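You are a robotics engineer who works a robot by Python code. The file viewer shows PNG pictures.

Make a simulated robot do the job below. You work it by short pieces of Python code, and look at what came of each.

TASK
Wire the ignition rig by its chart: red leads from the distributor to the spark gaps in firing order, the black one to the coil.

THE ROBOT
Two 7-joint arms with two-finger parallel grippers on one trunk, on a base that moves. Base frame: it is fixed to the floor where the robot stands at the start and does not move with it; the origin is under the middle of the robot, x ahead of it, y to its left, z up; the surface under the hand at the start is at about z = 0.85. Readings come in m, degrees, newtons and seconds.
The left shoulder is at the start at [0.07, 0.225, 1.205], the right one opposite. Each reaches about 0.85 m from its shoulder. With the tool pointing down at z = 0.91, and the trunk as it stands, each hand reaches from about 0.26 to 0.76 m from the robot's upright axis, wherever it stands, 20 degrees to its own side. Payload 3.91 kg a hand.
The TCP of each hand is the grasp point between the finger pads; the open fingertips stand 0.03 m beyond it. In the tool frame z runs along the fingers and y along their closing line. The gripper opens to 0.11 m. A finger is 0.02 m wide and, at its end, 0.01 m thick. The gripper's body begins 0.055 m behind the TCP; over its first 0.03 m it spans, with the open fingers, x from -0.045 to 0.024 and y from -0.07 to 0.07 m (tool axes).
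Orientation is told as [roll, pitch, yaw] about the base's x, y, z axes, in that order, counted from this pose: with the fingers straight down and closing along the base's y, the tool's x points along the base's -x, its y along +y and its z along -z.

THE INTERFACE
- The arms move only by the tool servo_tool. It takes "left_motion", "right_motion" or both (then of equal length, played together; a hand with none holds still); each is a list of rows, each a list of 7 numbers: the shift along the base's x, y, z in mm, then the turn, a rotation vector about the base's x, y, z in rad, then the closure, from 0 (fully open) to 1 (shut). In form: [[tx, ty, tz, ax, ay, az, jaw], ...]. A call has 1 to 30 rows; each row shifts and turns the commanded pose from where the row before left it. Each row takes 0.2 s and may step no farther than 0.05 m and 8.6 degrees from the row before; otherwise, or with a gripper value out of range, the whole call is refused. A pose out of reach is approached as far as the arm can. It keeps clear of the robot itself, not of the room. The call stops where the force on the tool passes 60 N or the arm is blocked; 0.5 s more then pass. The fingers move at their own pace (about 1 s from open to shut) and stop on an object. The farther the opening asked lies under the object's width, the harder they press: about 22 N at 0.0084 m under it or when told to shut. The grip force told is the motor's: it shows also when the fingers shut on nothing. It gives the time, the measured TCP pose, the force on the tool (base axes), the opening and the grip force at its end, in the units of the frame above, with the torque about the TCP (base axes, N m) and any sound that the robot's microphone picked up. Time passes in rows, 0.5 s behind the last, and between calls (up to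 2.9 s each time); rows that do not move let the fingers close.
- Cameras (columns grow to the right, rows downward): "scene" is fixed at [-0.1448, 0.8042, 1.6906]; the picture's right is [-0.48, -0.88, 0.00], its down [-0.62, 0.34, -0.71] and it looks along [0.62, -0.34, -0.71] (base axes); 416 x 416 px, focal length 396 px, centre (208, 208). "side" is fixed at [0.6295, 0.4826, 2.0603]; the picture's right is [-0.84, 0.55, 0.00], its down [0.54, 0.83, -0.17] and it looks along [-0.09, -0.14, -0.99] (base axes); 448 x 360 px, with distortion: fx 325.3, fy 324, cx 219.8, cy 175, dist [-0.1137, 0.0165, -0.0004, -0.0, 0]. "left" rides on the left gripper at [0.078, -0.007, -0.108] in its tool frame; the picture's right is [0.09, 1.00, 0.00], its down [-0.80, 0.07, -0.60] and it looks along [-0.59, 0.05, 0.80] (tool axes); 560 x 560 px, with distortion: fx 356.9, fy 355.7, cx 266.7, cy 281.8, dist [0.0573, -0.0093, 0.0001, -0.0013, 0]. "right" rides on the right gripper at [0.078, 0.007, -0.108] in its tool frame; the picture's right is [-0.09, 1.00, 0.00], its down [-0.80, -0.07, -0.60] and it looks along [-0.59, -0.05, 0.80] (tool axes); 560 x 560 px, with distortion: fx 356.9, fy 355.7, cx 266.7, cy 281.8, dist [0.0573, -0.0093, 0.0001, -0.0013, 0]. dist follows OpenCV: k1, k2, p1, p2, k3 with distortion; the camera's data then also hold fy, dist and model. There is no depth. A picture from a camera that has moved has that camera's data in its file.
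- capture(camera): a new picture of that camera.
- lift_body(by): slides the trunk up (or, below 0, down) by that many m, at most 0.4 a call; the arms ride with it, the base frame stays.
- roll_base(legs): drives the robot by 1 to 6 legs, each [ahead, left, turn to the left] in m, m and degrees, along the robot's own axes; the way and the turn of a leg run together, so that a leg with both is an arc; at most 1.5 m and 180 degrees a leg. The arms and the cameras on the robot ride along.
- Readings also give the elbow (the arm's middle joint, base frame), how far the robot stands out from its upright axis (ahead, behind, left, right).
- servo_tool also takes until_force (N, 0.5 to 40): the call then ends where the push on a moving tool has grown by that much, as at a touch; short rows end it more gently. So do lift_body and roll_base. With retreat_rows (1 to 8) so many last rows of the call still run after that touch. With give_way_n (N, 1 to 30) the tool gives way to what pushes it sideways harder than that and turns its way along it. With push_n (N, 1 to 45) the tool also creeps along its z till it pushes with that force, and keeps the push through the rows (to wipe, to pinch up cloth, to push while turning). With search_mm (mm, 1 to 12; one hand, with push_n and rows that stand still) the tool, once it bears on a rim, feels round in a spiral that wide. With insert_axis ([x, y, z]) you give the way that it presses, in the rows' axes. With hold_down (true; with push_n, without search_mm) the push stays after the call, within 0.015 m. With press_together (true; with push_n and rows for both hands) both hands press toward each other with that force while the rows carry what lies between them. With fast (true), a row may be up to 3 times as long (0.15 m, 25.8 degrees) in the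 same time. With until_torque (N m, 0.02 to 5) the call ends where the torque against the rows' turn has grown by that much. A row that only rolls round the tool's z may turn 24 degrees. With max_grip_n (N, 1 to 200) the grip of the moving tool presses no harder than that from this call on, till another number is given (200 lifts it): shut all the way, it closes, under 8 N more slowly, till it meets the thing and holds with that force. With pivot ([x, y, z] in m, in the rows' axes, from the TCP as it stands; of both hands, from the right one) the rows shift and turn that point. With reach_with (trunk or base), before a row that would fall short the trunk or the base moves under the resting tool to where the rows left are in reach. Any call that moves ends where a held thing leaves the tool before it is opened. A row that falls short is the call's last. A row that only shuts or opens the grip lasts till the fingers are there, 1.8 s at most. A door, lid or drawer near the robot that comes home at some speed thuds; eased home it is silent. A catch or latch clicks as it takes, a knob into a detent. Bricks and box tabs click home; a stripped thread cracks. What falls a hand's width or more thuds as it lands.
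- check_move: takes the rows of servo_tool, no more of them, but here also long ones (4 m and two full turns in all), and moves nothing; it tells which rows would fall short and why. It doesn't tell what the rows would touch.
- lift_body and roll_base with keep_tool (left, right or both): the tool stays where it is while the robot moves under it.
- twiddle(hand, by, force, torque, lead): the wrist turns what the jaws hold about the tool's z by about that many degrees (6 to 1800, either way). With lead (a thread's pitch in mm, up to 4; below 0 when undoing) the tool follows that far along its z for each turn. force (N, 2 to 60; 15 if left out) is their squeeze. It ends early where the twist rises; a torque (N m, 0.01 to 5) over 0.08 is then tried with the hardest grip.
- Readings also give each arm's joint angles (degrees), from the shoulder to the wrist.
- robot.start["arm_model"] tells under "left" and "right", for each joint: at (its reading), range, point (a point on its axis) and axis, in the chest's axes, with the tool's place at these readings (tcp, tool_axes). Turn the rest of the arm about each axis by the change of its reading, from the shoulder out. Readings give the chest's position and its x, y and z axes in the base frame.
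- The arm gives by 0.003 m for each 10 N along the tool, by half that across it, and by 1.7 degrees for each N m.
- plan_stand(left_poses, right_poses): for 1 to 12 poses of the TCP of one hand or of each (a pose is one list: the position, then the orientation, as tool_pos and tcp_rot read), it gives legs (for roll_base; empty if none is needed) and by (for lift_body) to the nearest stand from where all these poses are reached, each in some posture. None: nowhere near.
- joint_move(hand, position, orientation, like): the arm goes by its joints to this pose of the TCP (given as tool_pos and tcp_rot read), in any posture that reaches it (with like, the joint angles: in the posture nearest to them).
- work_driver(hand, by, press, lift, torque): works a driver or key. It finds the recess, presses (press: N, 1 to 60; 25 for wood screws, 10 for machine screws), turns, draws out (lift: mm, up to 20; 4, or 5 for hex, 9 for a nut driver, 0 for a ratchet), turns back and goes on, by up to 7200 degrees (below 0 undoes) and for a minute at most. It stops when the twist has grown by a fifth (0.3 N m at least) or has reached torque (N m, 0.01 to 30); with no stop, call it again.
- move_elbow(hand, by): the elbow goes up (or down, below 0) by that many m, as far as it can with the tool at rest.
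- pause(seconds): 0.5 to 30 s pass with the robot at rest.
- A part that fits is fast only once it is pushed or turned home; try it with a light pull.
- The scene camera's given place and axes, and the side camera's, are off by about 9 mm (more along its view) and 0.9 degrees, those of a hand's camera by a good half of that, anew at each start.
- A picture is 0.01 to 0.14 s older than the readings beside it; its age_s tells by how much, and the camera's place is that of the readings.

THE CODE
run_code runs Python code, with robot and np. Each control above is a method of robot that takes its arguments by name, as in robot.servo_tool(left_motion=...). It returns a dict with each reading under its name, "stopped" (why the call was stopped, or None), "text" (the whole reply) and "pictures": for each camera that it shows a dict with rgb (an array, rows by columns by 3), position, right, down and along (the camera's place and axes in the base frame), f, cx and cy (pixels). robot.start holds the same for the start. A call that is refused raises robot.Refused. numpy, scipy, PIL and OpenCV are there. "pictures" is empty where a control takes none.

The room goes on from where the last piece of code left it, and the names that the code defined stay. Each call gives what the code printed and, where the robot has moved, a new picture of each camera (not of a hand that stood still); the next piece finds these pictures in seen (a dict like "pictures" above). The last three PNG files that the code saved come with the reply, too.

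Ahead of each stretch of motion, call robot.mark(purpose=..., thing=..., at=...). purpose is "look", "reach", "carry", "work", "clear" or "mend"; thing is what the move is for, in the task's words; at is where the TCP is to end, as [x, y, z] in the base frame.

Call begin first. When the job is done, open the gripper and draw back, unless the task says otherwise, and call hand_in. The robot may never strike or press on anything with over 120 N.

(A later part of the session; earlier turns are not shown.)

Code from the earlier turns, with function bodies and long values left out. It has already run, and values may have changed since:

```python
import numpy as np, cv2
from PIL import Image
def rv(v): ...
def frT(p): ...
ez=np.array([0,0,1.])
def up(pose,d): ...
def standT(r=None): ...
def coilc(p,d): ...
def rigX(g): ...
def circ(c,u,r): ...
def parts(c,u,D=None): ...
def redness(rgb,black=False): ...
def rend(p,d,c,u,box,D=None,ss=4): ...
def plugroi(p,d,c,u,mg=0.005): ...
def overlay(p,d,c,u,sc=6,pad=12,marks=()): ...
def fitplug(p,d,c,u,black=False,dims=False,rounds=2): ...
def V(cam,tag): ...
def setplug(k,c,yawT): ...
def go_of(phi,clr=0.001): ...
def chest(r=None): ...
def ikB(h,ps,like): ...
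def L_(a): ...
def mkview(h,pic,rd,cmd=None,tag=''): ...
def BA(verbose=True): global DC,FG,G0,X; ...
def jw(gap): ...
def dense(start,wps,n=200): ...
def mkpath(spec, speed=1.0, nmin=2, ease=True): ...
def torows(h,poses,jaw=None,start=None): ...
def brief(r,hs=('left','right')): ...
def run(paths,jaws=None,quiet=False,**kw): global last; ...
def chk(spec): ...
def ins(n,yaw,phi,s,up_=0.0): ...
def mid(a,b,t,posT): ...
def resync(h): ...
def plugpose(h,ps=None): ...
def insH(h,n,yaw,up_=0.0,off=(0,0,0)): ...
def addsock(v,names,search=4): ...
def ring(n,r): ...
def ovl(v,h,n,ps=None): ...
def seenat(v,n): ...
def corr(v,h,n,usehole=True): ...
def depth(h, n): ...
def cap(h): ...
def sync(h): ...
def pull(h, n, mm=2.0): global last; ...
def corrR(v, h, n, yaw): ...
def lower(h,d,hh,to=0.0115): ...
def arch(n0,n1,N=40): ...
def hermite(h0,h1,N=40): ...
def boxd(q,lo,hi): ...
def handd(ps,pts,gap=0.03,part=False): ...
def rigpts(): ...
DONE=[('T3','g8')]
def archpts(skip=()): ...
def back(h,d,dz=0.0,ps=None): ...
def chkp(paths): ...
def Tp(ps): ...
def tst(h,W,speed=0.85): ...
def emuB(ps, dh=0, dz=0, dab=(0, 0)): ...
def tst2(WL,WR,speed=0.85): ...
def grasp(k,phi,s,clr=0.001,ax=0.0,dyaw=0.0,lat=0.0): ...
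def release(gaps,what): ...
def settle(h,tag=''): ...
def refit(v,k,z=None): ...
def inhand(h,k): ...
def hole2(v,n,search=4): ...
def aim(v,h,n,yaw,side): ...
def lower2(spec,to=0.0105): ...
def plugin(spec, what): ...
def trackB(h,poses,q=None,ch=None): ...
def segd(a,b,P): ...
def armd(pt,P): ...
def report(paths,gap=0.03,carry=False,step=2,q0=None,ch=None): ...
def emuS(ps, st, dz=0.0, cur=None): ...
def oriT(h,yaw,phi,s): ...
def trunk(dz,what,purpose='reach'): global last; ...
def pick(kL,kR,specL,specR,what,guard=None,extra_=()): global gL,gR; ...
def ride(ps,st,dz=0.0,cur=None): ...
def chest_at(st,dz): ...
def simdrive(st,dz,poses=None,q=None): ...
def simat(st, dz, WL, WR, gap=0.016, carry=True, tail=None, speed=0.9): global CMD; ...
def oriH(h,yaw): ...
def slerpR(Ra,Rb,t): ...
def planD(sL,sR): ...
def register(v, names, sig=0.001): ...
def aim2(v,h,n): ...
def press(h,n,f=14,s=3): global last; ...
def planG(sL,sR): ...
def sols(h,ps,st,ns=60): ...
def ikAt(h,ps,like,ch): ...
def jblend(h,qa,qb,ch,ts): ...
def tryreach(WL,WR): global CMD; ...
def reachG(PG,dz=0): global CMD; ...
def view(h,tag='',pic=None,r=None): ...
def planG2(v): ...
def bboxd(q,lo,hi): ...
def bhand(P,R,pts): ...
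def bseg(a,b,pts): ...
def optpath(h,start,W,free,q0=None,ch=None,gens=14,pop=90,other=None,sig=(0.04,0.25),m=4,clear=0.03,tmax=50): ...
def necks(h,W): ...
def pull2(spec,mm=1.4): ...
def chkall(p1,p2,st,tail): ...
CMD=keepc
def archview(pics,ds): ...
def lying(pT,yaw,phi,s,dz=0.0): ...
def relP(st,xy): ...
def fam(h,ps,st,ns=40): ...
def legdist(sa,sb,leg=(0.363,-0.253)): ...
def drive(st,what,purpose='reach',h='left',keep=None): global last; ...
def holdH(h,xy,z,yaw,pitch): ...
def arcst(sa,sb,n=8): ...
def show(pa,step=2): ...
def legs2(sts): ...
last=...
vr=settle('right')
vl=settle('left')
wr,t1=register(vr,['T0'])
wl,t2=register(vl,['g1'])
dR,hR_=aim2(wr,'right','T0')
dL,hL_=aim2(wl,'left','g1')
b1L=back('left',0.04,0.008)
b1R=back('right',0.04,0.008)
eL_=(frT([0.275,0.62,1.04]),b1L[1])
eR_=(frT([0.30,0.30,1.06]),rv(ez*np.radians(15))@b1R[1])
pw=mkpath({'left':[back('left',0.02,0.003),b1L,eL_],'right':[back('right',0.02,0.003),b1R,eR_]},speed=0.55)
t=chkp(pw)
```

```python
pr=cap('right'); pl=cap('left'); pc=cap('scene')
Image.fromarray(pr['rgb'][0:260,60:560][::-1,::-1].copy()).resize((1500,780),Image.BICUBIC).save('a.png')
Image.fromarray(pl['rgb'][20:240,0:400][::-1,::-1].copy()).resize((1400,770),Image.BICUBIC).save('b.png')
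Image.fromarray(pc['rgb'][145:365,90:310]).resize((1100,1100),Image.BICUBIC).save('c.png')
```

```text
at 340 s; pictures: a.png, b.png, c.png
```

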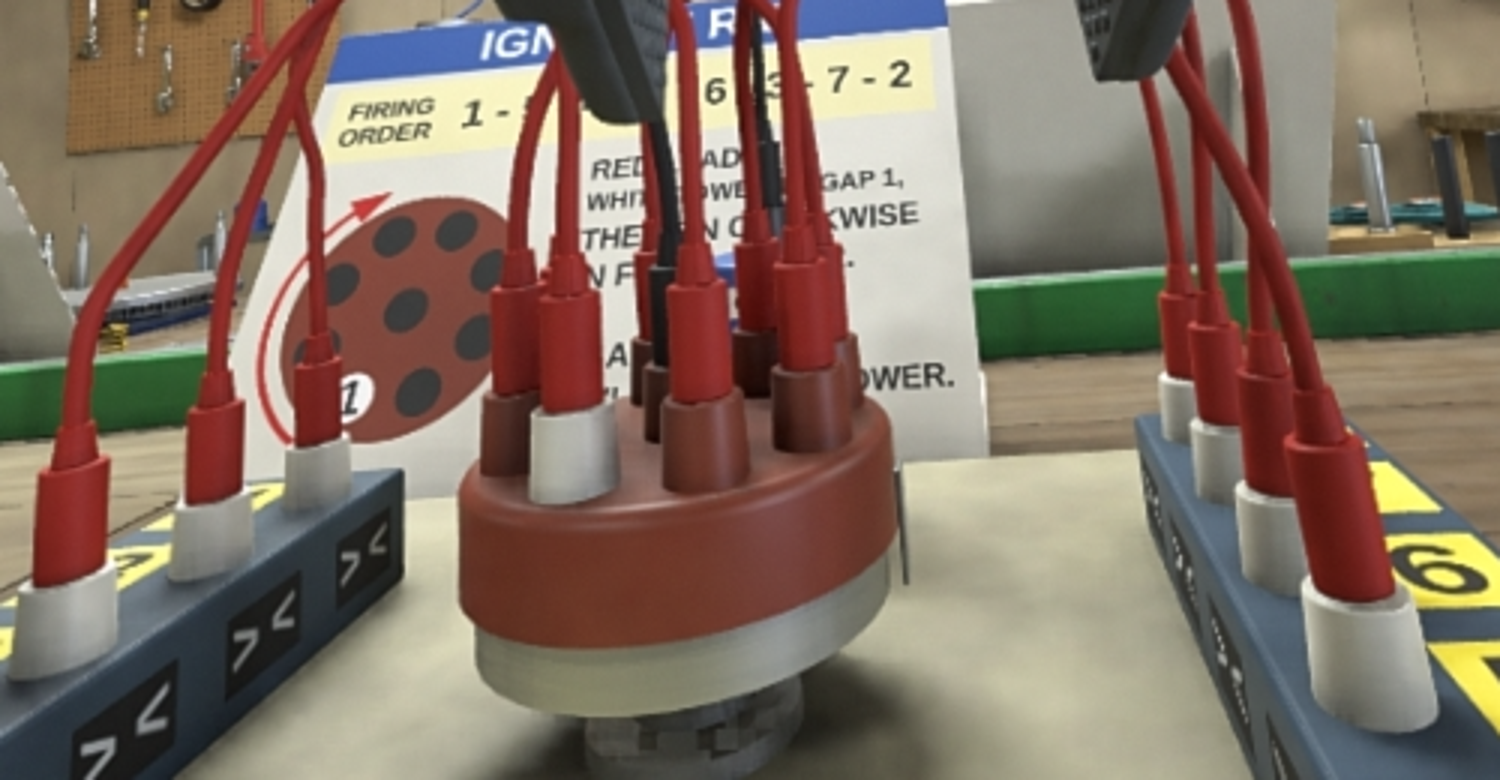

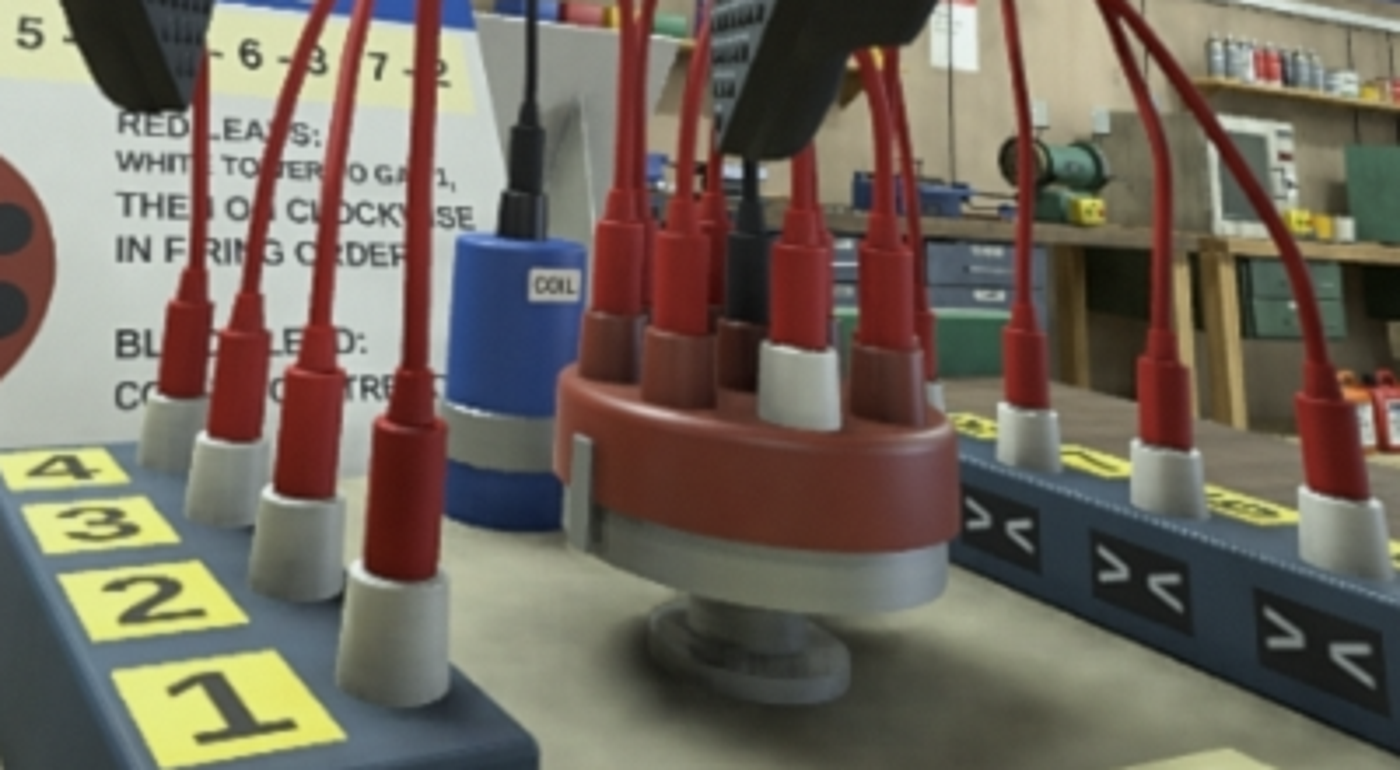

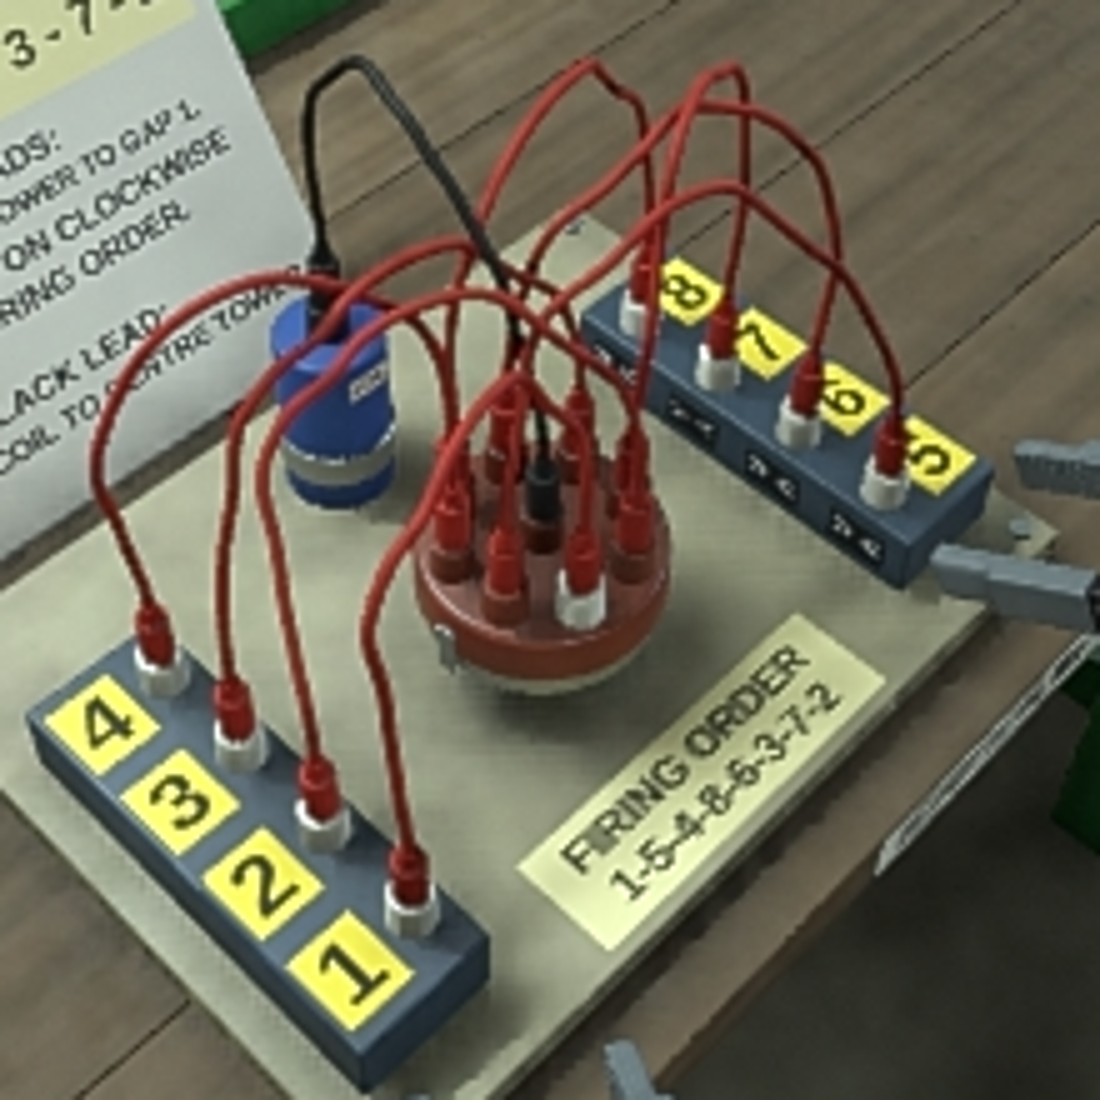

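Request:
hand_in()

```text
Handed in.
```

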